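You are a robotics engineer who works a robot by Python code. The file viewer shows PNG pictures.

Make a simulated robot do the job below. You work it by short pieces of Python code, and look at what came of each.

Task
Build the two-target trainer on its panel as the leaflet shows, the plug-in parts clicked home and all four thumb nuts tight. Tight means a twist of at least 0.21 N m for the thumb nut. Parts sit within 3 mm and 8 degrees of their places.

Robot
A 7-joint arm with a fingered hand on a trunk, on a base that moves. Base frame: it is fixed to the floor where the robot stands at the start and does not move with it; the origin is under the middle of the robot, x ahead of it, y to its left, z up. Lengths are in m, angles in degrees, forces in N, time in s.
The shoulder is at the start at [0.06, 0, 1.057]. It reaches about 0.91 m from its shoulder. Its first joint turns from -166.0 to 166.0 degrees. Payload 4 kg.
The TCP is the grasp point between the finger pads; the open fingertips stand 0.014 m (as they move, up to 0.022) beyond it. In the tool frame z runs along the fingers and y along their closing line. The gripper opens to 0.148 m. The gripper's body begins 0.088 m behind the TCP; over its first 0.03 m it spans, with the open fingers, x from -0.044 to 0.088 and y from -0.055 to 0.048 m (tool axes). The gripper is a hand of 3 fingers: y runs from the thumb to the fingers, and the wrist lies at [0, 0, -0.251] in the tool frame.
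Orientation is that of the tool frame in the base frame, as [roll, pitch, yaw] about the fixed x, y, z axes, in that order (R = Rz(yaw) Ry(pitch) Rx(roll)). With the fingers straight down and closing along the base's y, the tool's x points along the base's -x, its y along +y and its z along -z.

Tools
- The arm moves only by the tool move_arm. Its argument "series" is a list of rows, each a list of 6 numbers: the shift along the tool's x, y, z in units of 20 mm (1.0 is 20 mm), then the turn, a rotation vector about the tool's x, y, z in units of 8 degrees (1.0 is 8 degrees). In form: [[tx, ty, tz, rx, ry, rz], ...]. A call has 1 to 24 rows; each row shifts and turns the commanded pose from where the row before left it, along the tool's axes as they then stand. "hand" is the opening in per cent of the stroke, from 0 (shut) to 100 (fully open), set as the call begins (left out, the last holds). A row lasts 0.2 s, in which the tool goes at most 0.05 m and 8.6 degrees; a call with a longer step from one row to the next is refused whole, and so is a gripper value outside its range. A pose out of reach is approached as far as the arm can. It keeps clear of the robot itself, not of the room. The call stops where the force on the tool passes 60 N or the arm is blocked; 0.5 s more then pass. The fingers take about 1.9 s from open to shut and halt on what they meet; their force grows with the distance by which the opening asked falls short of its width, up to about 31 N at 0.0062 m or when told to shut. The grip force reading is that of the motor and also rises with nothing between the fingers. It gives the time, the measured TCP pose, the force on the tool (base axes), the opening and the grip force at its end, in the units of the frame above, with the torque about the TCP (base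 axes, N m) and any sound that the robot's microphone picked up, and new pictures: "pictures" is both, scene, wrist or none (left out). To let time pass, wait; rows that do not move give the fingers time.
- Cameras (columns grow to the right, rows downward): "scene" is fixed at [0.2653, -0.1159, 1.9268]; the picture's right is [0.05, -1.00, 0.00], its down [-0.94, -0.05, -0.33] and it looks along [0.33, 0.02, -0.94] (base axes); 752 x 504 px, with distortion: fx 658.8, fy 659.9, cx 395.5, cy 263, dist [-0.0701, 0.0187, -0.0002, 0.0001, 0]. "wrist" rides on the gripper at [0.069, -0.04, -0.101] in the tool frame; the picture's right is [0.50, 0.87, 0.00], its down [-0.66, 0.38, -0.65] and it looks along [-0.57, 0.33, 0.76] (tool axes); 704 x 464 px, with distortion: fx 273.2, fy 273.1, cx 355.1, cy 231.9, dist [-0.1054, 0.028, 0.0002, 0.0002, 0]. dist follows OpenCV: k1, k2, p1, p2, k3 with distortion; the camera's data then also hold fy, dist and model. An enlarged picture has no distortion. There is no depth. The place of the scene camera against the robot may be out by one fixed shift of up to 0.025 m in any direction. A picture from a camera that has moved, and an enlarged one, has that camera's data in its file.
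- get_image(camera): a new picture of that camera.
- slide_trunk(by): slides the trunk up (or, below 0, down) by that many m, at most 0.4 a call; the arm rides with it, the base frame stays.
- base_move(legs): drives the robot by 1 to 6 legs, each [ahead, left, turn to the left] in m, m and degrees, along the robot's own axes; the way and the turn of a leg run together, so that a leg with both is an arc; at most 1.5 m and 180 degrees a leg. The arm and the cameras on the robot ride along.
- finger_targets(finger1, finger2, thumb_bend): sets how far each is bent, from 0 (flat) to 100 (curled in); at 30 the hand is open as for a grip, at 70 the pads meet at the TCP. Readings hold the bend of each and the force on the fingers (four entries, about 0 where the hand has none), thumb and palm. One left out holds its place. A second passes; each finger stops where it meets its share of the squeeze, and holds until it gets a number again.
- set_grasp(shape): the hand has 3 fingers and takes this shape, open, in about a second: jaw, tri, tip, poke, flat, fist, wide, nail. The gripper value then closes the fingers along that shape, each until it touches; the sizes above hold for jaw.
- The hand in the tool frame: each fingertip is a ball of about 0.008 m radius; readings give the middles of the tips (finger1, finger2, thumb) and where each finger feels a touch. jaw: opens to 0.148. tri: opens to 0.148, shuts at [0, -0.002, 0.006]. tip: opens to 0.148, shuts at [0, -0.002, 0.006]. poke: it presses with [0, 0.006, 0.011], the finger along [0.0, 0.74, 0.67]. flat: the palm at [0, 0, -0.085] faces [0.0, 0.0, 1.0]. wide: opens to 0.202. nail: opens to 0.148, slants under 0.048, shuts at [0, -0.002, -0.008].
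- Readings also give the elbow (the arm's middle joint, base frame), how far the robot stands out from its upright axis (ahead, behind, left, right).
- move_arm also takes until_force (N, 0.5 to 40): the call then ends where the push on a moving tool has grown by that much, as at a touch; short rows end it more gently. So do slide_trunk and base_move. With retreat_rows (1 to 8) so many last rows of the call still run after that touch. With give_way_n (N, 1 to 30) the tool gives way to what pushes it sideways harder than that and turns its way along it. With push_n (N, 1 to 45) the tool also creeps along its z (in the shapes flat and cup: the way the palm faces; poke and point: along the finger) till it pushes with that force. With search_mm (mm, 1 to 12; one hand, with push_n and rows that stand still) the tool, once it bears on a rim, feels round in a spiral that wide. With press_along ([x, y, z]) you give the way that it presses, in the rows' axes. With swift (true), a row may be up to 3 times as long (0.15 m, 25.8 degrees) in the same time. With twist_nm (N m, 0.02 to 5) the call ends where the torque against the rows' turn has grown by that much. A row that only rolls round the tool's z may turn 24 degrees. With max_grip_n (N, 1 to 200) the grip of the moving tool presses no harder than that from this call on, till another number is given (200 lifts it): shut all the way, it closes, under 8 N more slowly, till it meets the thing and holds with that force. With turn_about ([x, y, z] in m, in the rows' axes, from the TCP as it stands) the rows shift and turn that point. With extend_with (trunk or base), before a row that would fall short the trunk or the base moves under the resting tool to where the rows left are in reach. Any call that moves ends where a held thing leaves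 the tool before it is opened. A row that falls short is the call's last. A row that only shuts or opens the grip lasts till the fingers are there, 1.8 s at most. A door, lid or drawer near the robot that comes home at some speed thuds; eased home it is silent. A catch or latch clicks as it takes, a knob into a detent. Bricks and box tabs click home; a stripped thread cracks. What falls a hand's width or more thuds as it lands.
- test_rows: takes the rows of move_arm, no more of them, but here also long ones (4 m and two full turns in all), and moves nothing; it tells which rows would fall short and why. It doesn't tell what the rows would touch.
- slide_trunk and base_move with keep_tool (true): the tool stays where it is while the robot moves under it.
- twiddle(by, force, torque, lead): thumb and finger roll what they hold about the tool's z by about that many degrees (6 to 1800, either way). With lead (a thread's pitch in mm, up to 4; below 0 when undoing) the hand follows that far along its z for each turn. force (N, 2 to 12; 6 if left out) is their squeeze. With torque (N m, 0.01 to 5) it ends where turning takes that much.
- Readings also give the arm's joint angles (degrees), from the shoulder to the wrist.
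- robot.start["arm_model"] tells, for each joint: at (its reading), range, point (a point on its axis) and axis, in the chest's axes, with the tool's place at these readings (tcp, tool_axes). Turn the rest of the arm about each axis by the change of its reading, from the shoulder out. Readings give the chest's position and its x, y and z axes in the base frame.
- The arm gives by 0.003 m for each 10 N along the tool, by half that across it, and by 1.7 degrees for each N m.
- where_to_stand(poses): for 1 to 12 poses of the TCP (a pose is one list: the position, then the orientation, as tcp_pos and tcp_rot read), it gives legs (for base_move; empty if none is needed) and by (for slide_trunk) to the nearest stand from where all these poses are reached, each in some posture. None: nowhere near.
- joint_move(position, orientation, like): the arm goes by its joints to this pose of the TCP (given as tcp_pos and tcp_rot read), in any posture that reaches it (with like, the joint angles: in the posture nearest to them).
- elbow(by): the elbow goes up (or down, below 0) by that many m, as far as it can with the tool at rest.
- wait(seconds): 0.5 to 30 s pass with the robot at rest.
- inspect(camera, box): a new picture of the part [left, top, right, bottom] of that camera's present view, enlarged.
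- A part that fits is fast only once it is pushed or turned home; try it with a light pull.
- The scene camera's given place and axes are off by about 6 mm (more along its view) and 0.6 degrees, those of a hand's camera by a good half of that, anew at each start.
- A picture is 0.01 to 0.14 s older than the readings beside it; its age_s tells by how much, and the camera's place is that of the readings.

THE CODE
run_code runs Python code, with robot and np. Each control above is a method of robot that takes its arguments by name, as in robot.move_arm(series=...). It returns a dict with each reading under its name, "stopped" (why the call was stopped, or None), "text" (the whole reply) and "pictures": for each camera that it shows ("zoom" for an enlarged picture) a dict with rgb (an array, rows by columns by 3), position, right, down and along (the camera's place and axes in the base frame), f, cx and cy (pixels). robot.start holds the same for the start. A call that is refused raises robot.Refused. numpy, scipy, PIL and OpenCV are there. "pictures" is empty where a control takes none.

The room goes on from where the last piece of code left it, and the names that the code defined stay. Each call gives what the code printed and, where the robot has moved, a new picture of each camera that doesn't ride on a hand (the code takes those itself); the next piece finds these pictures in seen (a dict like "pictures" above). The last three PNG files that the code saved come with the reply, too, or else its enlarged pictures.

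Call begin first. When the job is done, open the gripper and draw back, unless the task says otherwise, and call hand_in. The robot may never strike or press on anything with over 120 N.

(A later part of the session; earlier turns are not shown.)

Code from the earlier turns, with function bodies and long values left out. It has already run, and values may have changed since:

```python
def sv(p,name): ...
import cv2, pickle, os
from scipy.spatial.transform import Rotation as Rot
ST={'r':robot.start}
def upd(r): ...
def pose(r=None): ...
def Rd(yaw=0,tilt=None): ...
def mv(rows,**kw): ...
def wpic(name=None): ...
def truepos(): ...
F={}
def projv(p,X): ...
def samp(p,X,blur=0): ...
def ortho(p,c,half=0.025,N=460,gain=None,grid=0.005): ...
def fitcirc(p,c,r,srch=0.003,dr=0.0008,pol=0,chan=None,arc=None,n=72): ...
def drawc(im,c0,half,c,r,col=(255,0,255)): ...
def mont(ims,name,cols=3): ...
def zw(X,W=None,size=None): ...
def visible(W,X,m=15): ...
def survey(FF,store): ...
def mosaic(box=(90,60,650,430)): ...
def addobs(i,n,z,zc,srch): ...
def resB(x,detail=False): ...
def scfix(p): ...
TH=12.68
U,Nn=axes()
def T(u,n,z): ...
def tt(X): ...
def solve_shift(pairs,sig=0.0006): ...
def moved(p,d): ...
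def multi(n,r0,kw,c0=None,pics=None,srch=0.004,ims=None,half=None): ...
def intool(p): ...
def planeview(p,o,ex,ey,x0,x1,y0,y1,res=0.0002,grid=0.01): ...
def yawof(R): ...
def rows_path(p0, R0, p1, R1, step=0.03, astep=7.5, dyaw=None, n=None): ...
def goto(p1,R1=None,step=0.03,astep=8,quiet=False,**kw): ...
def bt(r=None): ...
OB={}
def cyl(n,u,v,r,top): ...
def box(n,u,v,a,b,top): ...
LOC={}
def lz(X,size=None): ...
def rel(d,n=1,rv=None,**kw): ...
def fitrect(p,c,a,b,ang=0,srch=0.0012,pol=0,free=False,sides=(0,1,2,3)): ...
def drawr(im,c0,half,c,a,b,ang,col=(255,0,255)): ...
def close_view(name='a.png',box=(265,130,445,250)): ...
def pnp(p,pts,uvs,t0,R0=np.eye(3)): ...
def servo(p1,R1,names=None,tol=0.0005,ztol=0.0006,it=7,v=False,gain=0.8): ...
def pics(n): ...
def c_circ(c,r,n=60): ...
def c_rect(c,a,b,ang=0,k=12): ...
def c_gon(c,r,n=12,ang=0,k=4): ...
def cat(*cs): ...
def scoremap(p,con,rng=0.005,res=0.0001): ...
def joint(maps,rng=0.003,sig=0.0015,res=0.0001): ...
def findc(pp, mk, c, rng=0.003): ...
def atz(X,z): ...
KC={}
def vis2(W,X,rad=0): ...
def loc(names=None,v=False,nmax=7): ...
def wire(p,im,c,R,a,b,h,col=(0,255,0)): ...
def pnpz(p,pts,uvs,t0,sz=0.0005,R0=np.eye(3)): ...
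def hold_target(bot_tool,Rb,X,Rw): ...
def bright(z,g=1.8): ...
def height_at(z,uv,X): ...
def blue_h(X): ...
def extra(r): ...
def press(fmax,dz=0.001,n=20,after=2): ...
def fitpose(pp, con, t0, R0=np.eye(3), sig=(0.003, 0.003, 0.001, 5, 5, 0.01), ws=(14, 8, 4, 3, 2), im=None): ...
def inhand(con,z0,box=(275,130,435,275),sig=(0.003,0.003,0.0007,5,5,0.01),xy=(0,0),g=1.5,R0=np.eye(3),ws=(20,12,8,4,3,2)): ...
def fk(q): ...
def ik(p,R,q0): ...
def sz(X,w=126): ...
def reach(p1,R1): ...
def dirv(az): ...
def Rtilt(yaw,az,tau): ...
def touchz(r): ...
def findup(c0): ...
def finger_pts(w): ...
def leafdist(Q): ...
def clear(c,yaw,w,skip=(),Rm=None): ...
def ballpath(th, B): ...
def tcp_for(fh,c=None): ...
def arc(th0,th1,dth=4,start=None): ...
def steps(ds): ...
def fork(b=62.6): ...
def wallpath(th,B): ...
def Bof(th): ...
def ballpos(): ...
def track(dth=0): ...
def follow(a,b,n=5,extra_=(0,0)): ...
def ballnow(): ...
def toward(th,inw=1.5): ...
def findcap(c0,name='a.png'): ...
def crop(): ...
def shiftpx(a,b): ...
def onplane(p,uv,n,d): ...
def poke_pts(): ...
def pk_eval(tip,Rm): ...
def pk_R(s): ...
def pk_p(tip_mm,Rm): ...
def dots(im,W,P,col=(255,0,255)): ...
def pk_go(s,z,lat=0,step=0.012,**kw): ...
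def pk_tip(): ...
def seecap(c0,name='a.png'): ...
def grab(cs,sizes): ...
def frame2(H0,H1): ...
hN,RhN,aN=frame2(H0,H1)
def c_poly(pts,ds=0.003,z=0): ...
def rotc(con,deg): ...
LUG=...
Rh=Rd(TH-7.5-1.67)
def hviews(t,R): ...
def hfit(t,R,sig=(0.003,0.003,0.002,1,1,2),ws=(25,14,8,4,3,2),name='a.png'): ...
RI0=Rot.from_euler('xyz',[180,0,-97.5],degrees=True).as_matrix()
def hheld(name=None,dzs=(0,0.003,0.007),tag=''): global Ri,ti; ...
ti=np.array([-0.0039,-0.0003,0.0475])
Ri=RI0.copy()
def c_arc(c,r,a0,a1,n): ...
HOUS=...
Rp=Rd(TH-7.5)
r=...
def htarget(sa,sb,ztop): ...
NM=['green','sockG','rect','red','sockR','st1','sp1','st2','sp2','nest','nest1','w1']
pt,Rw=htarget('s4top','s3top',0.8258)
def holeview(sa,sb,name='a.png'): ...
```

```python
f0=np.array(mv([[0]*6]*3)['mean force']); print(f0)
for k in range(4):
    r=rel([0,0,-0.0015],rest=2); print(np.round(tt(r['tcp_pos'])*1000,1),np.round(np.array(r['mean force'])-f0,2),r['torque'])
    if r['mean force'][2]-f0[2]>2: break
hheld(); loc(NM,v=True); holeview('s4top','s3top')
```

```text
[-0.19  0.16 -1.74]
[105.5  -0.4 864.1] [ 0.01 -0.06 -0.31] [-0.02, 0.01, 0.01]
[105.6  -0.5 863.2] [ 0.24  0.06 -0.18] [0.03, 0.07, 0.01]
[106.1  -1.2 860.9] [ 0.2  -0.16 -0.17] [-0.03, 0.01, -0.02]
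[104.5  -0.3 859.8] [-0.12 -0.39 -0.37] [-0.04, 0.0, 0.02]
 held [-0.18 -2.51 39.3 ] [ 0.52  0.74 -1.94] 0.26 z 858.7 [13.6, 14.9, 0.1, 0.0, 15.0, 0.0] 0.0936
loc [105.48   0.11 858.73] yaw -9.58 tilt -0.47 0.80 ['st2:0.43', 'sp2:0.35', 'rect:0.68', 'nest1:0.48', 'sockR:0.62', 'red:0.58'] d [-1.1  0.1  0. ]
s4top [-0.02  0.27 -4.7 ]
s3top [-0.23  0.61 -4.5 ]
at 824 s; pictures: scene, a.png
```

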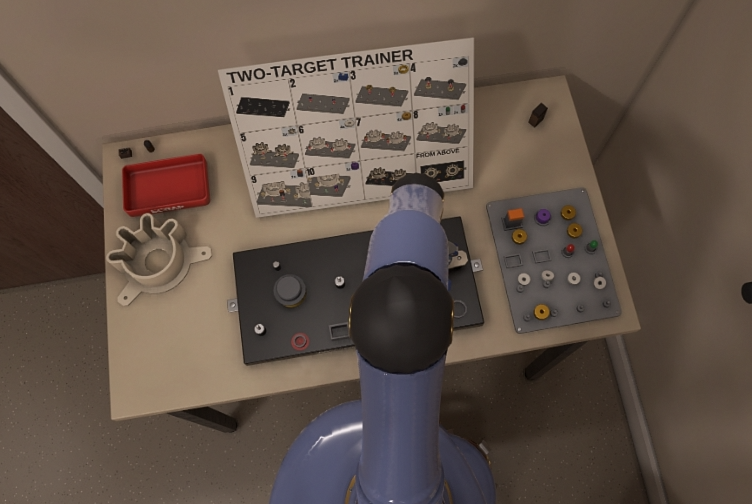

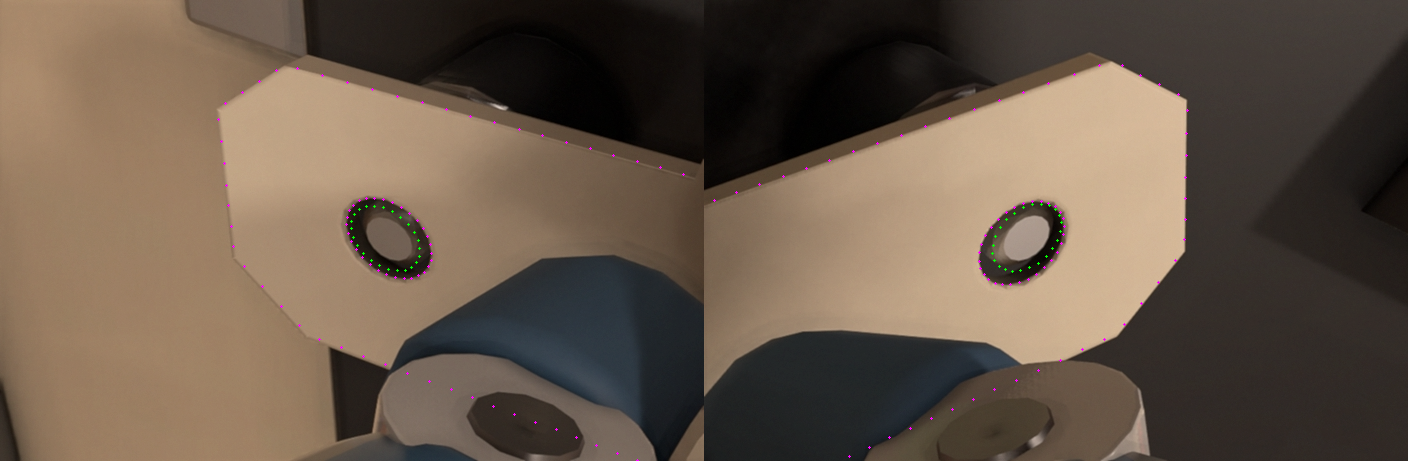

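```python
for k in range(12):
    r=rel([0,0,-0.002 if k<6 else -0.001],rest=2); print(np.round(tt(r['tcp_pos'])*1000,1),np.round(np.array(r['mean force'])-f0,2),r['torque'],extra(r))
    if r['mean force'][2]-f0[2]>3: break
hheld(); loc(NM,v=True); holeview('s4top','s3top'); wpic('w.png')
```

```text
[105.3   0.5 856.9] [ 0.7   0.08 -0.09] [0.0, 0.03, 0.05] []
[104.5  -1.  856.1] [ 0.31 -0.12 -0.11] [0.0, -0.01, -0.01] []
[104.6  -1.1 853.9] [ 0.27 -0.27 -0.35] [-0.02, -0.02, -0.02] []
[105.4   0.  852. ] [ 0.6  -0.41 -0.57] [-0.01, 0.0, 0.01] []
[104.4  -1.5 849.5] [ 0.39 -0.07 -0.12] [-0.03, -0.02, -0.05] []
[105.2  -0.8 847.6] [-0.11  0.41 -0.13] [0.01, 0.03, -0.02] []
[106.   -1.1 846.1] [ 0.19 -0.07  0.17] [-0.05, 0.0, -0.01] []
[105.6  -0.3 846.2] [-0.07  0.09 -0.23] [-0.02, 0.03, -0.03] []
[106.9  -0.4 845.4] [-0.26  1.6   0.52] [0.01, 0.08, -0.06] []
[106.7  -0.4 845. ] [-0.41  0.88  1.67] [-0.04, 0.04, -0.01] []
[106.8   0.3 845.2] [0.17 0.63 2.19] [-0.08, 0.07, -0.02] []
[106.4   0.5 844.7] [ 0.76 -1.04  4.93] [-0.13, 0.16, 0.02] []
 held [ 0.6  -3.1  38.61] [ 0.46  0.15 -1.24] 0.17 z 843.9 [14.3, 15.3, 0.0, 0.0, 16.3, 0.0] 0.0933
loc [105.76   0.22 843.66] yaw -9.58 tilt -0.35 0.64 ['rect:0.74', 'sp2:0.43', 'nest1:0.25', 'sockR:0.30', 'red:0.40'] d [ 0.7 -0.  -0.3]
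s4top [  0.79  -1.63 -18.86]
s3top [ -0.15   0.54 -19.52]
at 833 s; pictures: scene, a.png, w.png
```

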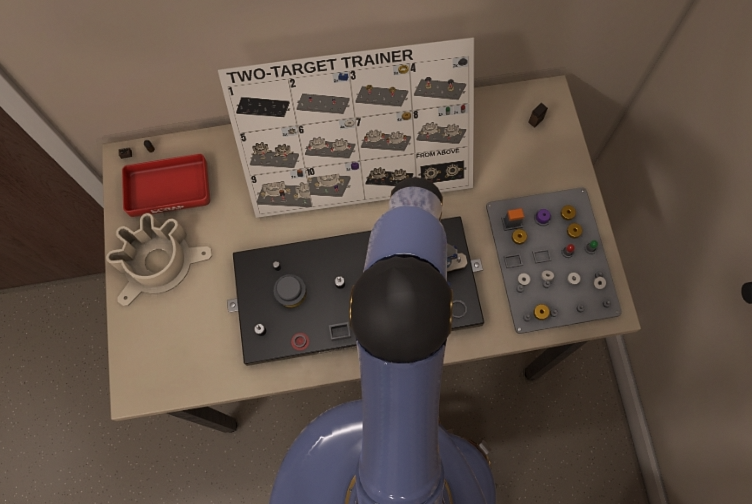

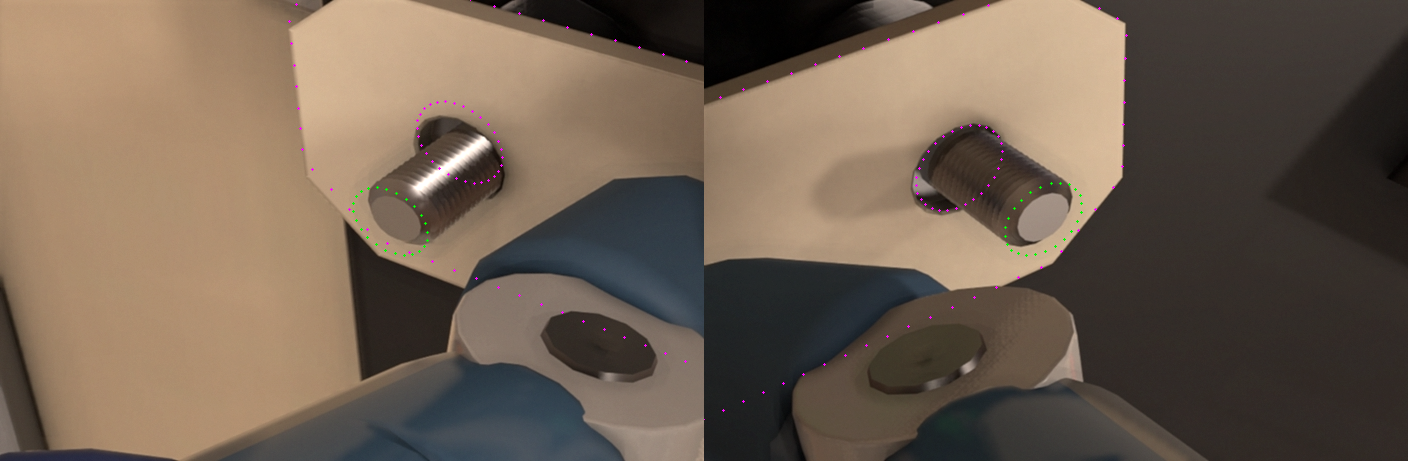

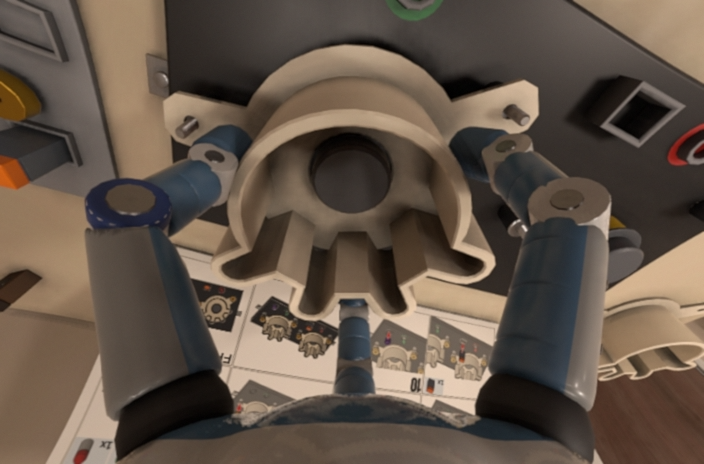

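```python
rel([0,0,0.0008],rest=1)
r=mv([[0]*6]*3,hand=78); bt(r)
r=rel([0,0,0.055],n=5,rest=1); bt(r)
for k in ['sp3','sp4','pinR','capR']: KC.pop(k,None)
loc(v=True); p,R=pose()
tj,Rj,q,t2,R2=hfit(T(0.1076,0,0.805),frame2(F['s4top'],F['s3top'])[1],name='a.png'); X=LOC['p']+LOC['R']@tj; print(tt(X)*1000,Rot.from_matrix(LOC['R']@Rj).as_euler('xyz',degrees=True)-[0,0,TH-90],q)
wpic('w0.png')
print(clear(np.array([-352.8,109.2,801]),-9,118,skip=[k for k in OB if k.startswith('hF')]))
goto(T(-0.2,0.02,0.90),Rh)
goto(T(-0.3528,0.1092,0.86),Rh)
goto(T(-0.3528,0.1092,0.838),Rh)
ti,Ri,q,t2,R2=hfit(T(-0.3528,0.1092,0.762),RhN,sig=(0.004,0.004,0.002,1,1,3),ws=(45,30,20,14,8,4,3,2),name='b.png'); print(np.round(ti*1000,2),Rot.from_matrix(Ri).as_euler('xyz',degrees=True),q,tt(t2)*1000)
```

```text
t=835.7 T=[106.4   0.5 844.8] yaw-TH=-9.6 tilt=(-0.3,0.6) F=(-0.2,-0.1,-0.6) Tq=[0.03, 0.0, 0.01] w=0.1151 g=0.0 q7=-98.1 stop=None | mean force: [-0.23, -0.07, 0.1]
t=837.3 T=[106.6   0.8 896.8] yaw-TH=-9.6 tilt=(-0.3,0.6) F=(0.2,0.2,0.1) Tq=[-0.01, 0.03, 0.01] w=0.1151 g=0.0 q7=-96.8 stop=None
loc [106.68   0.66 897.6 ] yaw -9.64 tilt -0.26 0.48 ['st3:0.82', 'st4:0.39', 'sockG:0.19', 'green:0.20', 'st2:0.51', 'sp2:0.58', 'rect:0.64', 'nest1:0.42'] d [-0.7  0.3 -0.6]
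[108.5556   0.1148 805.6886] [ 0.1087  0.027  -0.1537] 0.234006734006734
(24.0, 'scrap')
t=840.0 T=[-202.3   19.3  902.4] yaw-TH=-9.2 tilt=(-0.0,0.4) F=(-0.8,-0.6,-0.4) Tq=[0.03, -0.02, -0.03] w=0.1151 g=0.1 q7=-51.9 stop=None
t=841.8 T=[-349.2  110.8  860.7] yaw-TH=-9.1 tilt=(0.1,-0.3) F=(-0.6,-0.5,-0.4) Tq=[0.01, 0.0, -0.03] w=0.1151 g=0.1 q7=-43.7 stop=None
t=842.6 T=[-354.   108.6  838.9] yaw-TH=-9.5 tilt=(-0.2,-0.1) F=(-0.1,-0.2,0.4) Tq=[0.02, 0.01, 0.0] w=0.1151 g=0.1 q7=-42.9 stop=None
[-0.73 -1.94 76.96] [179.42     0.306  -99.5222] 0.30134680134680136 [-350.4091  108.6505  761.2759]
at 843 s; pictures: scene, a.png, w0.png, b.png
```

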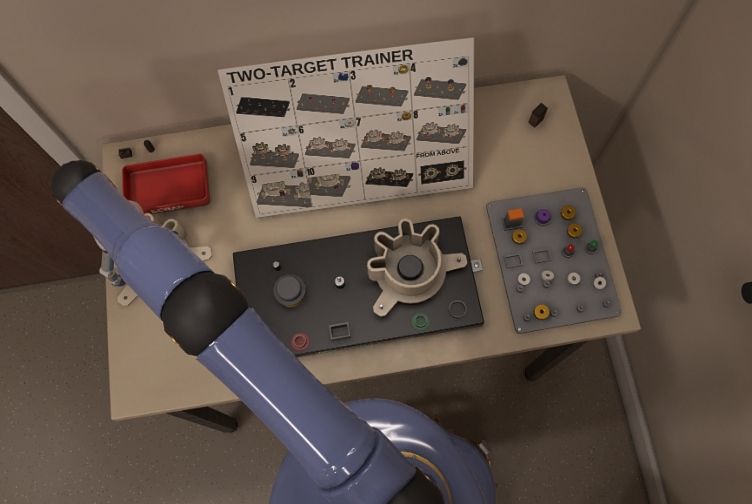

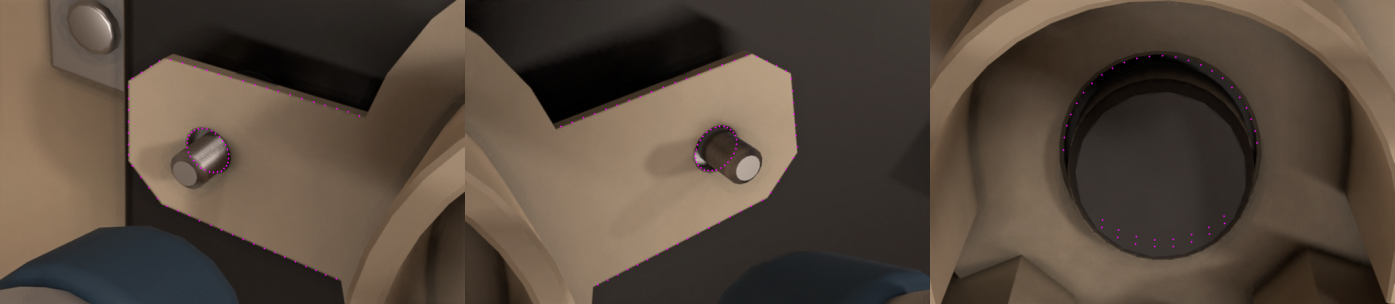

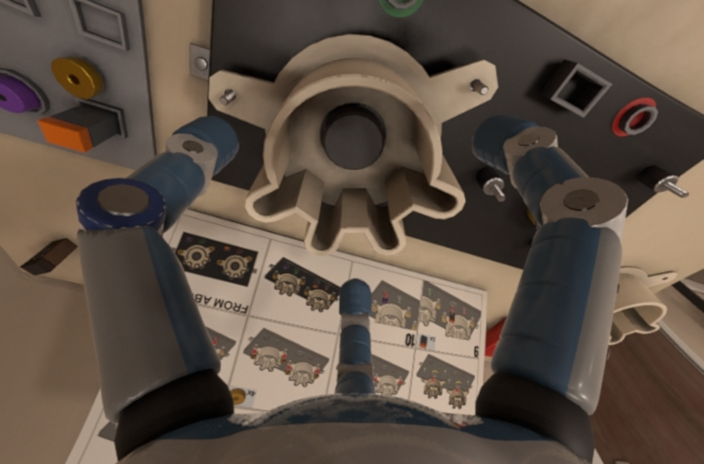

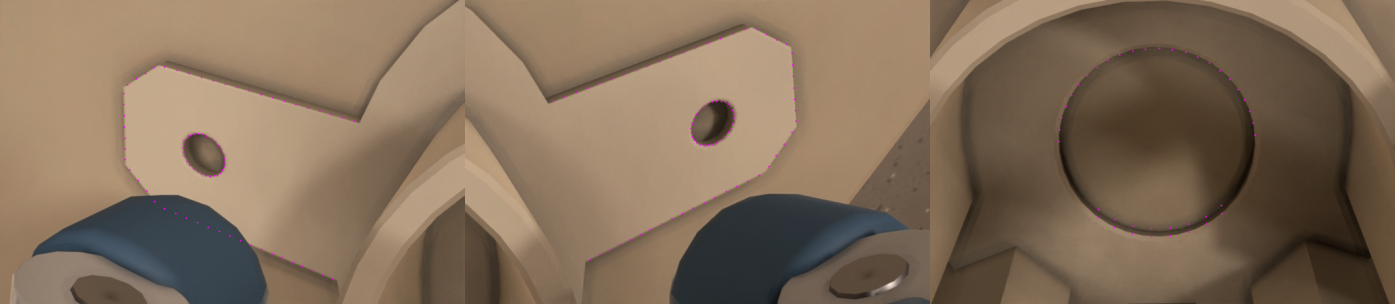

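```python
HR=X.copy()
p,R=pose(); rv=R@np.array([0,0,np.radians(-2.0)])
r=rel(R@(ti-np.array([-0.0007,-0.0003,0.060])),n=3,rv=rv,rest=1); ti=np.array([0,0,0.06]); Ri=RI0.copy(); hheld()
p,R=pose(); r=rel(R@(ti-np.array([-0.0007,-0.0003,0.039])),n=4,rest=1,until_force=4); bt(r); ti=np.array([-0.001,0,0.039])
r=mv([[0]*6]*4,hand=0,max_grip_n=16); bt(r); r=mv([[0]*6]*2); hheld(tag='grip')
r=rel([0,0,0.006],n=2,rest=1); hheld(tag='up')
for k in range(4):
    r=rel([0,0,0.0165],n=3); hheld(tag='up')
    if ti[2]>0.043: break
hheld('a.png'); bt(r)
```

```text
held [ 0.1  -0.93 58.21] [0.34 0.58 0.27] 0.27 z 819.6 [0.0, 0.0, 0.0, 0.1, 0.0, 0.0] 0.1151
t=844.9 T=[-354.5  109.5  801.4] yaw-TH=-7.3 tilt=(-0.1,0.0) F=(-0.2,-0.4,0.8) Tq=[0.02, 0.0, -0.02] w=0.1151 g=0.1 q7=-44.8 stop=None
t=846.6 T=[-354.4  109.3  801.4] yaw-TH=-7.3 tilt=(-0.1,0.0) F=(0.2,-0.8,-0.2) Tq=[-0.04, -0.02, -0.01] w=0.0944 g=16.1 q7=-44.8 stop=None | mean force: [-0.17, -0.23, 0.05] | touch: [[0.0441, 0.0244, 0.0059], [-0.0427, 0.0238, 0.0061], [-0.0005, -0.0515, 0.0054]]
grip held [ 0.13 -1.25 39.91] [ 0.31  0.64 -0.09] 0.28 z 799.3 [14.3, 14.4, 0.0, 0.0, 14.1, 0.0] 0.0944
up held [ 0.13 -1.16 40.  ] [ 0.26  0.69 -0.1 ] 0.27 z 804.5 [14.3, 14.5, 0.0, 0.0, 14.2, 0.0] 0.0944
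up held [ 0.13 -0.91 41.13] [ 1.07  2.2  -0.02] 0.27 z 824.0 [15.2, 15.6, 0.1, 0.1, 13.9, 0.0] 0.0944
up held [ 0.12 -0.92 41.11] [ 1.    2.15 -0.03] 0.27 z 839.4 [15.3, 15.7, 0.0, 0.0, 13.9, 0.0] 0.0944
up held [ 0.09 -0.88 39.95] [ 0.11  0.57 -0.01] 0.26 z 855.2 [15.2, 15.7, 0.0, 0.0, 14.0, 0.0] 0.0944
up held [ 0.09 -0.89 39.93] [ 0.08  0.58 -0.02] 0.28 z 872.6 [15.2, 15.7, 0.1, 0.1, 13.8, 0.1] 0.0944
 held [ 0.09 -0.89 39.92] [ 0.08  0.56 -0.02] 0.27 z 872.6 [15.2, 15.7, 0.1, 0.1, 13.8, 0.1] 0.0944
t=851.9 T=[-353.3  106.9  872.6] yaw-TH=-7.3 tilt=(-0.1,-0.1) F=(0.6,-0.2,-2.2) Tq=[-0.03, 0.02, 0.02] w=0.0944 g=15.5 q7=-44.7 stop=None | touch: [[0.0443, 0.026, 0.0061], [-0.0424, 0.0235, 0.0053], [0.0001, -0.0518, 0.0064]]
at 852 s; pictures: scene, a.png
```

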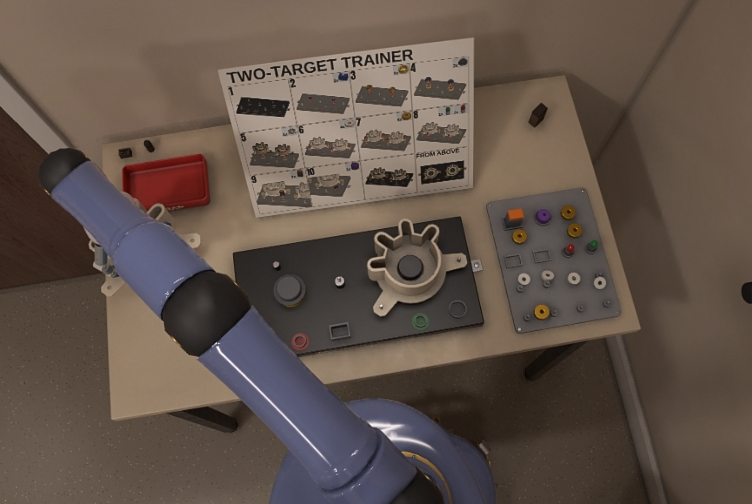

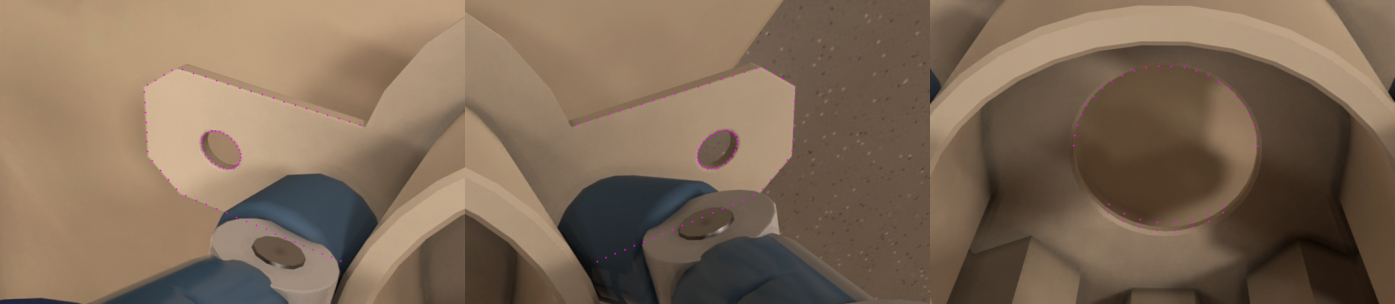

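```python
Rp=Rd(TH-7.5)
for u,n in [(-325,65),(-285,30),(-235,10),(-190,0),(-150,0),(-107.6,0)]:
    r=goto(T(u/1000,n/1000,0.874),Rp,step=0.012,quiet=True); hheld(tag=str(u))
    if ti[2]>0.043: raise RuntimeError('slip')
KC['houR']=(HOUS[0][:len(LUG[0])*2]@frame2(F['s4top'],F['s3top'])[1].T+HR,HOUS[1][:len(LUG[0])*2]@frame2(F['s4top'],F['s3top'])[1].T)
KC['lug3']=(KC['houR'][0][len(LUG[0]):],KC['houR'][1][len(LUG[0]):]); KC['lug4']=(KC['houR'][0][:len(LUG[0])],KC['houR'][1][:len(LUG[0])]); KC.pop('houR')
NM=['green','sockG','rect','red','sockR','st3','scrBL','scrBR']
pt,Rw=htarget('s2top','s1top',0.8275); print(tt(pt),Rw[:,2]@U,Rw[:,2]@Nn,yawof(Rw)-TH)
loc(NM,v=True); wpic('w.png')
```

```text
-325 held [ 0.2  -0.62 39.92] [ 0.14  0.55 -0.3 ] 0.26 z 873.3 [16.3, 16.0, 0.0, 0.1, 13.6, 0.0] 0.0944
-285 held [ 0.26 -0.48 39.98] [ 0.33  0.44 -0.26] 0.24 z 873.2 [14.9, 15.9, 0.0, 0.1, 13.4, 0.1] 0.0946
-235 held [ 0.15 -0.34 40.03] [ 0.29  0.52 -0.15] 0.25 z 874.6 [15.0, 16.0, 0.0, 0.1, 13.3, 0.0] 0.0947
-190 held [ 0.13 -0.34 40.07] [ 0.31  0.55 -0.16] 0.26 z 873.7 [14.9, 16.0, 0.1, 0.1, 13.3, 0.0] 0.0947
-150 held [-0.01 -0.1  40.13] [0.25 0.65 0.08] 0.25 z 870.9 [14.9, 16.5, 0.0, 0.0, 13.1, 0.0] 0.0947
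-107.6 held [-0.02 -0.03 40.18] [0.3 0.7 0.1] 0.26 z 876.0 [14.7, 16.5, 0.0, 0.0, 12.9, 0.0] 0.0946
[-0.1075 -0.0006  0.8677] -0.0035307110426855844 0.012800291045660118 -7.408271105447429
loc [-107.85    0.41  875.59] yaw -7.25 tilt 0.11 0.04 ['sockR:0.31', 'red:0.34'] d [-0.8  0.4 -0.4]
at 860 s; pictures: scene, w.png
```

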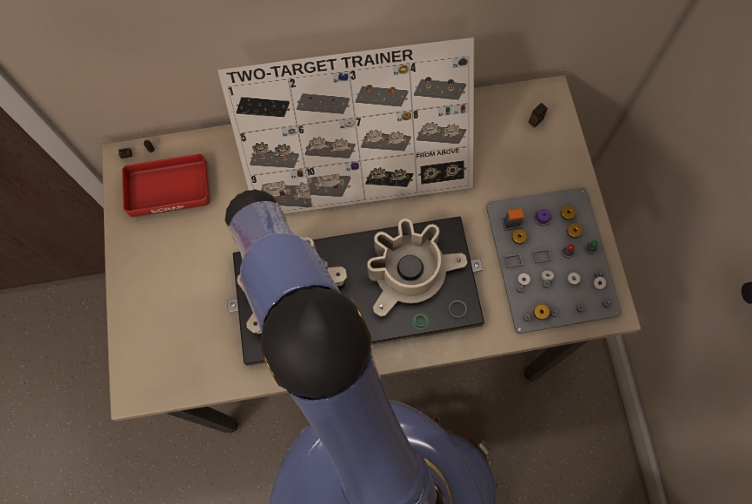

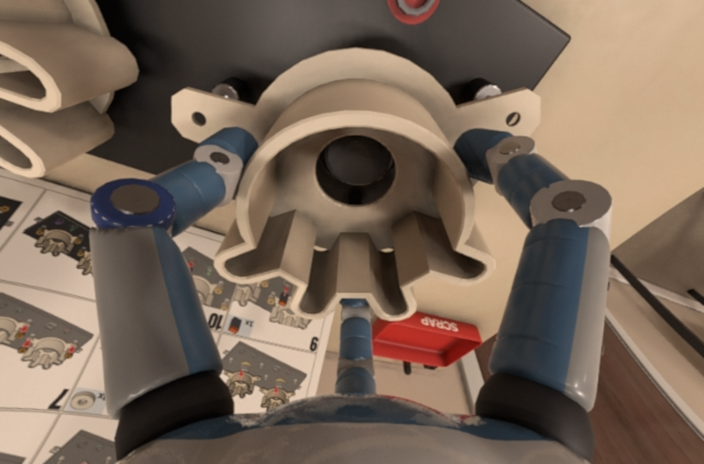

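```python
NM=['red','sockR','sp1','sp2']
loc(NM,v=True)
pt,Rw=htarget('s2top','s1top',0.8265)
rel(pt-LOC['p'],n=3,rv=Rot.from_matrix(Rw@LOC['R'].T).as_rotvec(),rest=1)
hheld()
pt,Rw=htarget('s2top','s1top',0.8255)
servo(pt,Rw,NM,it=3,v=True)
holeview('s2top','s1top'); print(ST['r']['force'])
```

```text
loc [-107.72    0.49  876.52] yaw -7.25 tilt 0.11 0.04 ['sockR:0.31', 'sp2:0.28', 'red:0.34', 'sp1:0.32'] d [-0.6  0.3  0.5]
 held [-0.03 -0.03 40.23] [0.3  0.73 0.1 ] 0.26 z 865.7 [14.7, 16.6, 0.0, 0.0, 13.1, 0.0] 0.0946
loc [-108.17   -0.51  865.56] yaw -7.75 tilt -0.24 0.53 ['sockR:0.28', 'red:0.32', 'sp1:0.23', 'sp2:0.17'] d [ 1.3  1.5 -0.2]
loc [-107.67   -0.91  866.18] yaw -7.35 tilt -0.15 1.07 ['sockR:0.29', 'red:0.32', 'sp1:0.19', 'sp2:0.19'] d [-0.3 -0.5 -0.3]
servo 1 [ 0.21  0.34 -0.45] ang 0.33 ['sockR:0.29', 'red:0.32', 'sp1:0.19', 'sp2:0.19']
s2top [-0.17 -0.    2.04]
s1top [-0.11 -0.15  1.56]
[0.3, 0.4, -2.3]
at 862 s; pictures: scene, a.png
```

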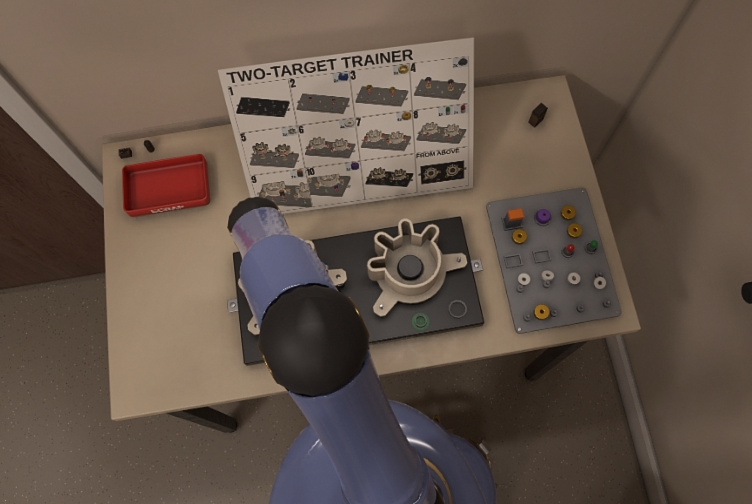

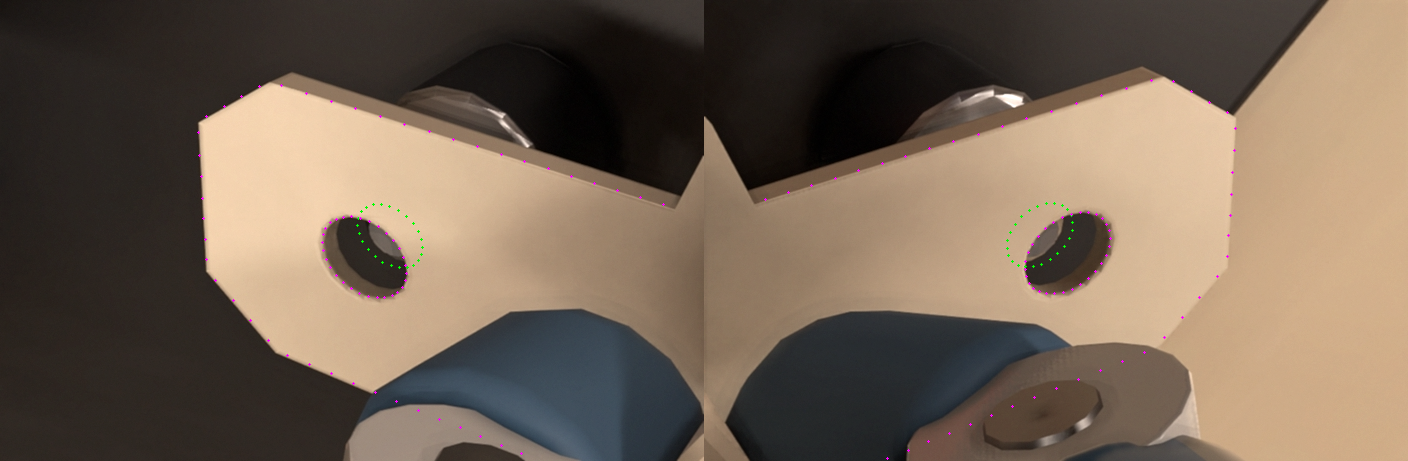

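```python
f0=np.array(mv([[0]*6]*3)['mean force']); print(f0)
for k in range(17):
    r=rel([0,0,-0.0015 if k<4 else -0.002 if k<10 else -0.001],rest=2); print(np.round(tt(r['tcp_pos'])*1000,1),np.round(np.array(r['mean force'])-f0,2),r['torque'],extra(r))
    if r['mean force'][2]-f0[2]>(2 if k<4 else 3): break
loc(NM,v=True); holeview('s2top','s1top'); wpic('w.png')
```

```text
[ 0.21  0.38 -1.96]
[-108.7   -0.3  866.3] [-0.3  -0.39  0.2 ] [-0.03, 0.02, -0.02] []
[-107.7   -1.2  865.6] [-0.22 -0.32 -0.05] [-0.04, 0.01, 0.01] []
[-108.2   -0.7  862.5] [ 0.22 -0.46 -0.03] [-0.01, 0.01, 0.01] []
[-107.3   -0.8  861.5] [-0.49 -1.23  0.46] [-0.18, 0.01, -0.03] []
[-109.1    0.2  858.6] [-0.04 -1.33  0.24] [-0.05, -0.02, -0.03] []
[-108.6   -2.4  856.9] [ 0.25 -0.54 -0.59] [-0.02, 0.0, -0.03] []
[-108.6   -1.   855.6] [ 0.09 -0.14 -0.17] [-0.04, 0.04, 0.0] []
[-107.7   -1.1  854. ] [ 0.4  -0.27  0.4 ] [-0.06, 0.01, -0.03] []
[-109.1   -1.8  850.3] [ 0.6  -0.28  0.09] [-0.01, -0.03, -0.04] []
[-108.6   -1.6  849.7] [ 0.9  -0.4   0.57] [0.0, 0.01, -0.04] []
[-108.3   -1.5  849.2] [ 2.46 -1.15  0.54] [0.0, -0.04, -0.08] []
[-108.3   -1.5  847.1] [ 0.78 -0.61  0.51] [-0.03, 0.02, -0.02] []
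[-108.    -2.7  847.1] [0.79 0.03 1.64] [0.0, 0.04, -0.06] []
[-108.1   -3.2  847. ] [ 1.76 -0.22  2.61] [-0.01, 0.08, -0.06] []
[-106.8   -1.3  846.6] [ 1.7  -1.7   4.62] [-0.06, 0.17, -0.03] []
loc [-107.35   -1.23  847.78] yaw -7.34 tilt -0.21 0.79 ['sockR:0.32', 'red:0.34'] d [0.3 0.4 3. ]
s2top [  0.11  -0.52 -16.44]
s1top [  0.18  -0.71 -16.47]
at 876 s; pictures: scene, a.png, w.png
```

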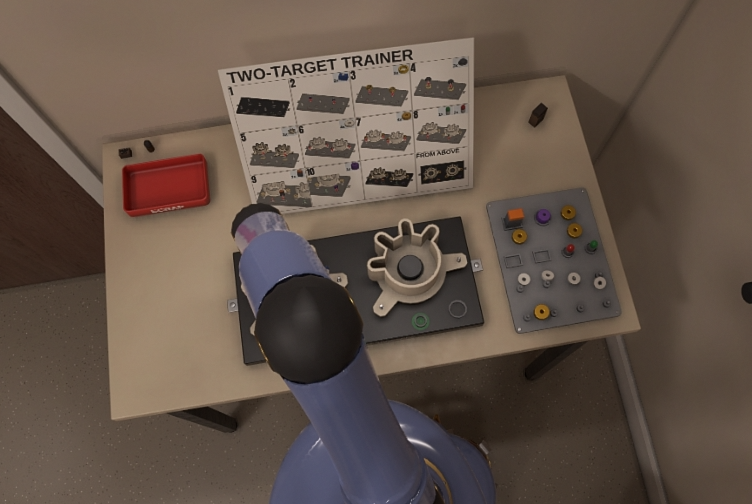

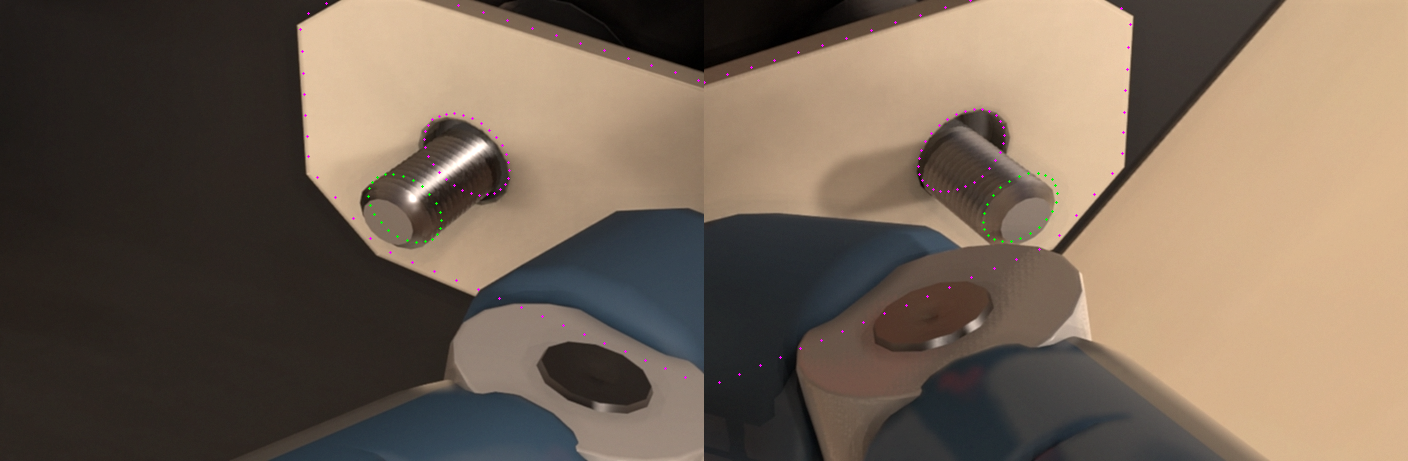

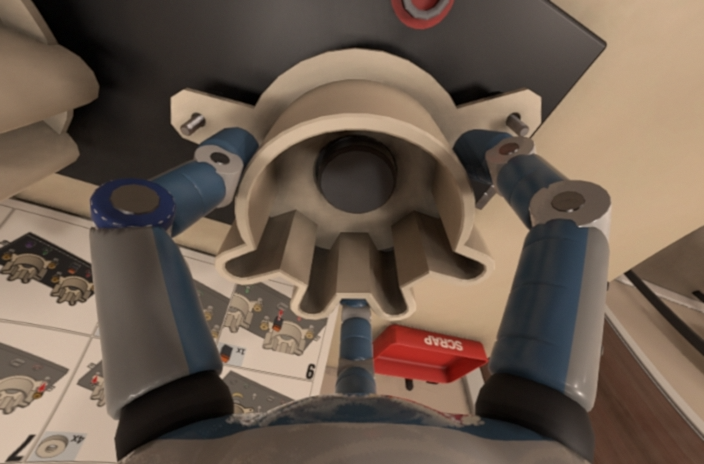

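```python
rel([0,0,0.0008],rest=1)
r=mv([[0]*6]*3,hand=78); bt(r)
r=rel([0,0,0.055],n=5,rest=1); bt(r)
for k in ['sp1','sp2','pinL','capL']: KC.pop(k,None)
loc(v=True); p,R=pose(); RzL=frame2(F['s2top'],F['s1top'])[1]
tj,Rj,q,t2,R2=hfit(T(-0.1076,0,0.805),RzL,name='a.png'); HL=LOC['p']+LOC['R']@tj; print(tt(HL)*1000,Rot.from_matrix(LOC['R']@Rj).as_euler('xyz',degrees=True)-[0,0,TH-90],q)
wpic('w.png')
goto(T(0.2,-0.03,0.93),Rd(TH-60))
sv(sz(T(-0.1076,0,0.8),160),'b.png')
```

```text
t=879.3 T=[-106.9   -1.   846.7] yaw-TH=-7.3 tilt=(-0.2,0.9) F=(0.5,-0.9,-0.5) Tq=[0.02, -0.02, 0.01] w=0.1158 g=0.0 q7=-63.7 stop=None | mean force: [0.39, -0.08, -0.07]
t=880.8 T=[-109.1   -2.   899.2] yaw-TH=-7.3 tilt=(-0.2,0.9) F=(0.3,0.1,0.3) Tq=[-0.01, -0.03, 0.0] w=0.1158 g=0.1 q7=-63.7 stop=None
loc [-108.09   -1.03  898.97] yaw -7.43 tilt -0.06 0.69 ['st1:0.48', 'st2:0.69', 'sockR:0.30', 'red:0.34'] d [0.4 0.5 0.7]
[-107.9284   -0.4847  805.4665] [0.0618 0.1652 0.2897] 0.234006734006734
t=883.5 T=[200.8 -29.3 928.9] yaw-TH=-60.1 tilt=(-0.4,0.2) F=(0.5,0.7,0.5) Tq=[0.01, -0.02, 0.04] w=0.1158 g=0.1 q7=-63.7 stop=None
at 883 s; pictures: scene, a.png, w.png, b.png
```

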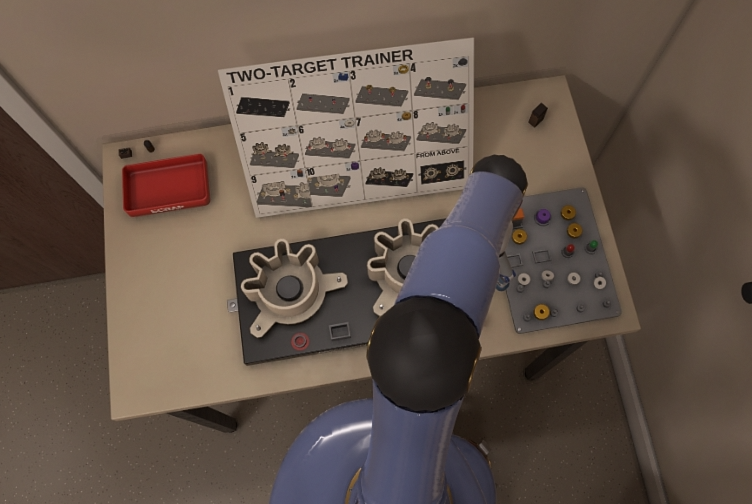

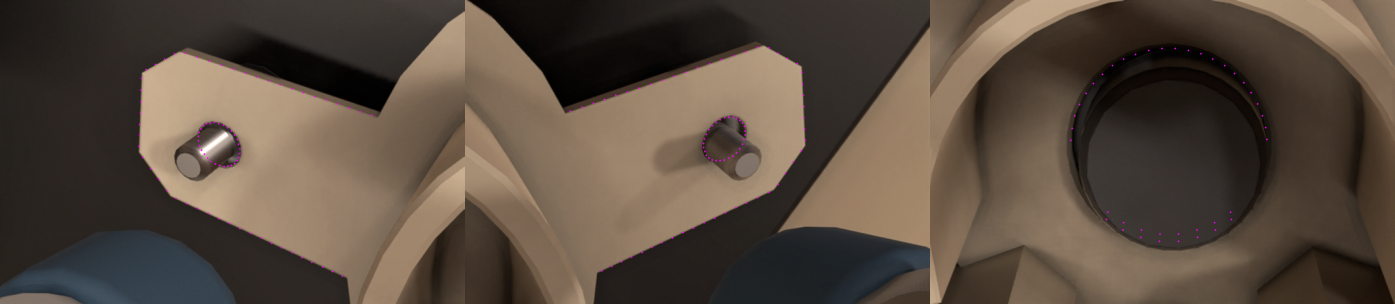

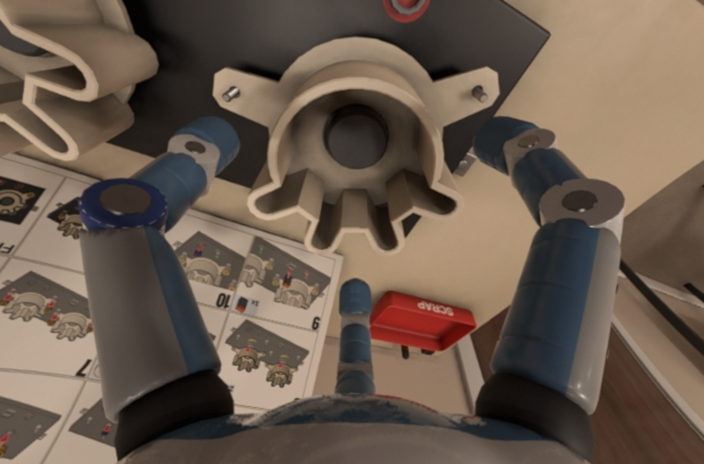

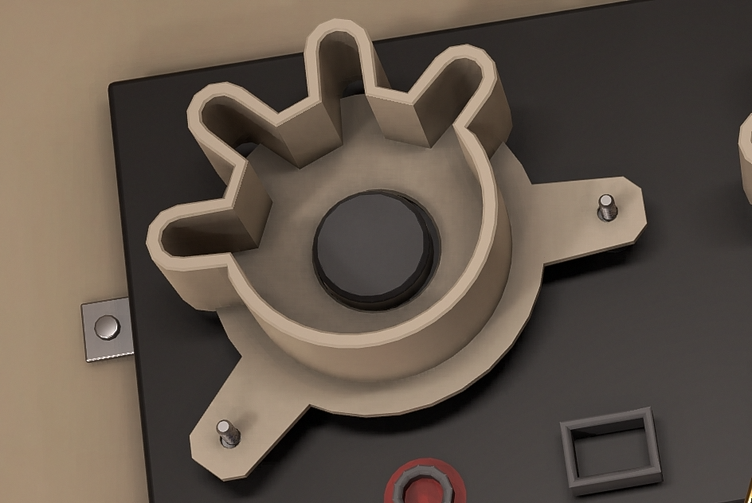

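```python
goto(T(0.36,-0.06,0.88),Rd(TH-30))
ims=[]; GV={}
for shape,hs in [('tip',(23,14)),('nail',(22,13))]:
    r=upd(robot.set_grasp(shape=shape))
    for h in hs:
        r=mv([[0]*6]*4,hand=h,max_grip_n=10); W=wpic(); GV[shape,h]=(intool(W),r['fingertips'],r['width']); print(shape,h,r['width'],r['fingertips'],r['bend'])
        ims.append(cv2.resize(W['rgb'][140:330,120:590],None,fx=1.5,fy=1.5,interpolation=cv2.INTER_CUBIC))
mont(ims,'a.png',2); wpic('w.png')
```

```text
t=885.1 T=[359.8 -58.6 881.5] yaw-TH=-29.9 tilt=(0.2,-0.2) F=(0.2,-0.1,-0.4) Tq=[-0.01, 0.04, 0.0] w=0.1158 g=0.0 q7=-113.5 stop=None
tip 23 0.0327 [[0.0207, 0.0118, 0.0063], [-0.0214, 0.0125, 0.006], [-0.0002, -0.0255, 0.006]] [61.0, 61.0, 62.0]
tip 14 0.0204 [[0.0163, 0.009, 0.0064], [-0.0159, 0.0084, 0.0063], [-0.0001, -0.0182, 0.0059]] [65.0, 65.0, 64.0]
nail 22 0.0321 [[0.02, 0.0119, -0.0077], [-0.0216, 0.0126, -0.0088], [-0.0007, -0.0244, -0.0083]] [66.0, 66.0, 55.0]
nail 13 0.0195 [[0.0159, 0.0098, -0.0076], [-0.0149, 0.0092, -0.0078], [-0.0003, -0.0172, -0.008]] [70.0, 70.0, 58.0]
at 896 s; pictures: scene, a.png, w.png
```

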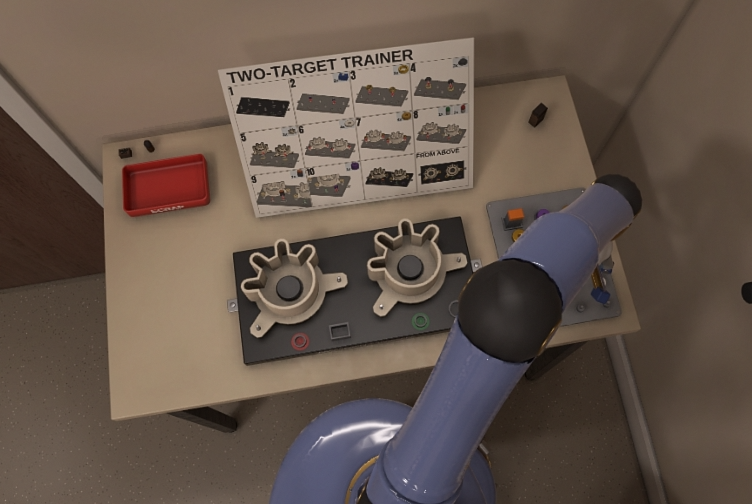

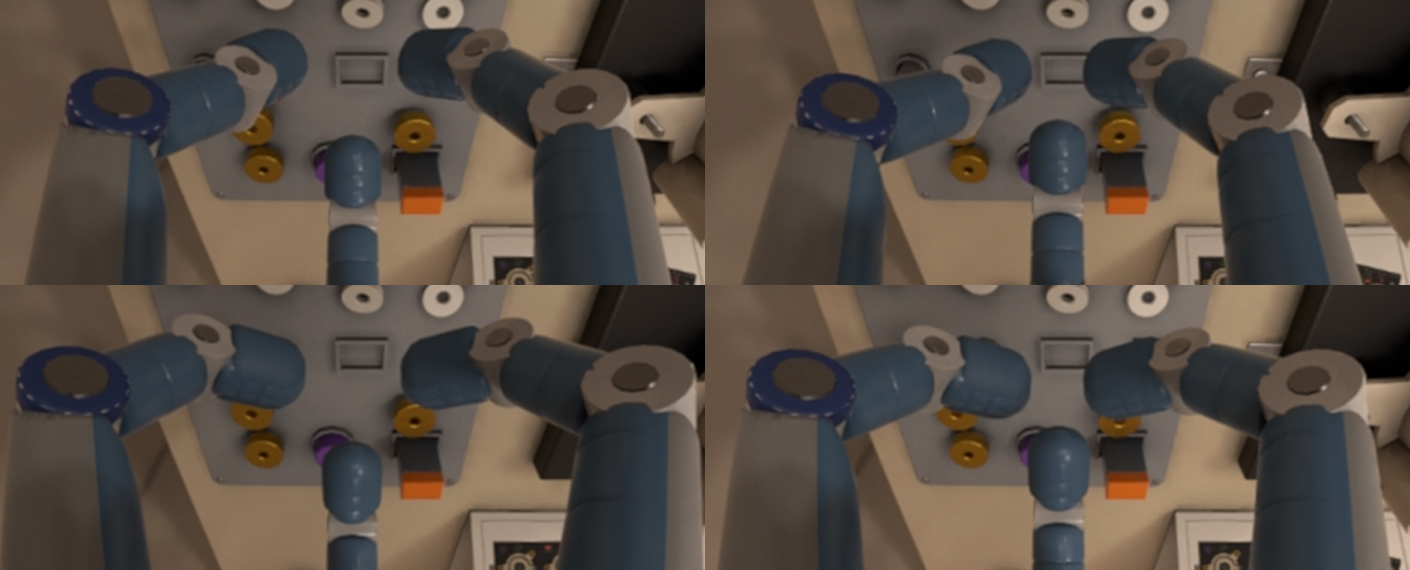

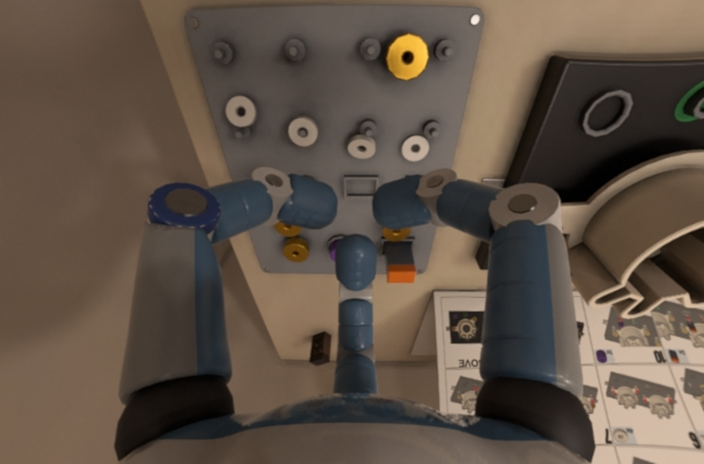

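```python
px={('tip',23):[(247,65),(121,99),(478,48),(575,99)],('tip',14):[(267,74),(142,103),(452,56),(548,105)],('nail',22):[(205,48),(76,90),(505,52),(635,93)],('nail',13):[(230,58),(100,93),(475,61),(606,95)]}
for k,pts in px.items():
    W=GV[k][0]; o=[]
    for i,uv in enumerate(pts):
        az,side=(270,1) if i<2 else (30,-1)
        e=np.array([np.cos(np.radians(az)),np.sin(np.radians(az)),0]); nn=np.array([-e[1],e[0],0])*side
        X=onplane(W,(120+uv[0]/1.5,140+uv[1]/1.5),nn,0.0095); o.append(np.round([X@e*1000,X[2]*1000],1).tolist())
    print(k,GV[k][2],o)
print(robot.start.keys()); print(robot.start['text'][:3000])
r=upd(robot.set_grasp(shape='tip')); r=mv([[0]*6]*4,hand=19); wpic('w0.png'); print(r['fingertips'],r['bend'])
r=upd(robot.set_grasp(shape='tri')); r=mv([[0]*6]*4,hand=19); wpic('w1.png'); print(r['fingertips'],r['bend'])
r=upd(robot.set_grasp(shape='jaw')); r=mv([[0]*6]*4,hand=19); wpic('w2.png'); print(r['fingertips'],r['bend'])
```

```text
('tip', 23) 0.0327 [[35.5, -13.4], [54.5, -40.8], [41.3, -10.0], [53.1, -39.8]]
('tip', 14) 0.0204 [[30.2, -13.4], [51.0, -39.7], [34.7, -8.3], [48.4, -38.6]]
('nail', 22) 0.0321 [[46.0, -14.2], [61.6, -42.9], [46.3, -16.5], [61.9, -44.1]]
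('nail', 13) 0.0195 [[39.8, -13.7], [58.1, -41.4], [39.3, -14.7], [57.9, -41.9]]
dict_keys(['stopped', 'text', 't', 'tcp_pos', 'tcp_rot', 'force', 'torque', 'width', 'gripper_force', 'shape', 'bend', 'finger forces', 'fingertips', 'joint angles', 'elbow', 'trunk travel left (down, up)', 'robot x, y, heading', 'stands out', 'chest position', 'chest axes', 'pictures', 'arm_model'])
t: 0.0
tcp_pos: [0.1551, -0.281, 1.098]
tcp_rot: [-180.0, -0.1, 180.0]
force: [-0.7, 1.3, 0.1]
torque: [-0.04, 0.03, 0.01]
width: 0.148
gripper_force: 0.1
shape: jaw
bend: [30.0, 30.0, 30.0]
finger forces: [0.0, 0.0, 0.0, 0.1, 0.0, 0.1]
fingertips: [[0.0707, 0.0407, 0.0062], [-0.0703, 0.0413, 0.006], [0.0001, -0.0818, 0.0055]]
joint angles: [-11.5, -30.5, -58.6, 114.9, -25.9, 82.9, -129.8]
elbow: [-0.086, -0.0607, 1.3592]
trunk travel left (down, up): [-0.492, 0.098]
robot x, y, heading: [-0.0003, 0.0031, -0.0]
stands out: [0.261, 0.285, 0.32, 0.372]
chest position: [0.0006, -0.0004, 1.0568]
chest axes: [[1.0, 0.0, 0.0001], [0.0, 1.0, 0.0], [-0.0001, 0.0, 1.0]]
[[0.0189, 0.0122, 0.0064], [-0.0183, 0.01, 0.0059], [0.0001, -0.023, 0.0066]] [63.0, 63.0, 62.0]
[[0.0192, 0.0106, 0.0049], [-0.0188, 0.011, 0.0061], [-0.0003, -0.0224, 0.0064]] [63.0, 62.0, 62.0]
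[[0.0194, 0.0111, 0.0062], [-0.0186, 0.0108, 0.0064], [0.0001, -0.0221, 0.0055]] [63.0, 63.0, 62.0]
at 908 s; pictures: scene, w0.png, w1.png, w2.png
```

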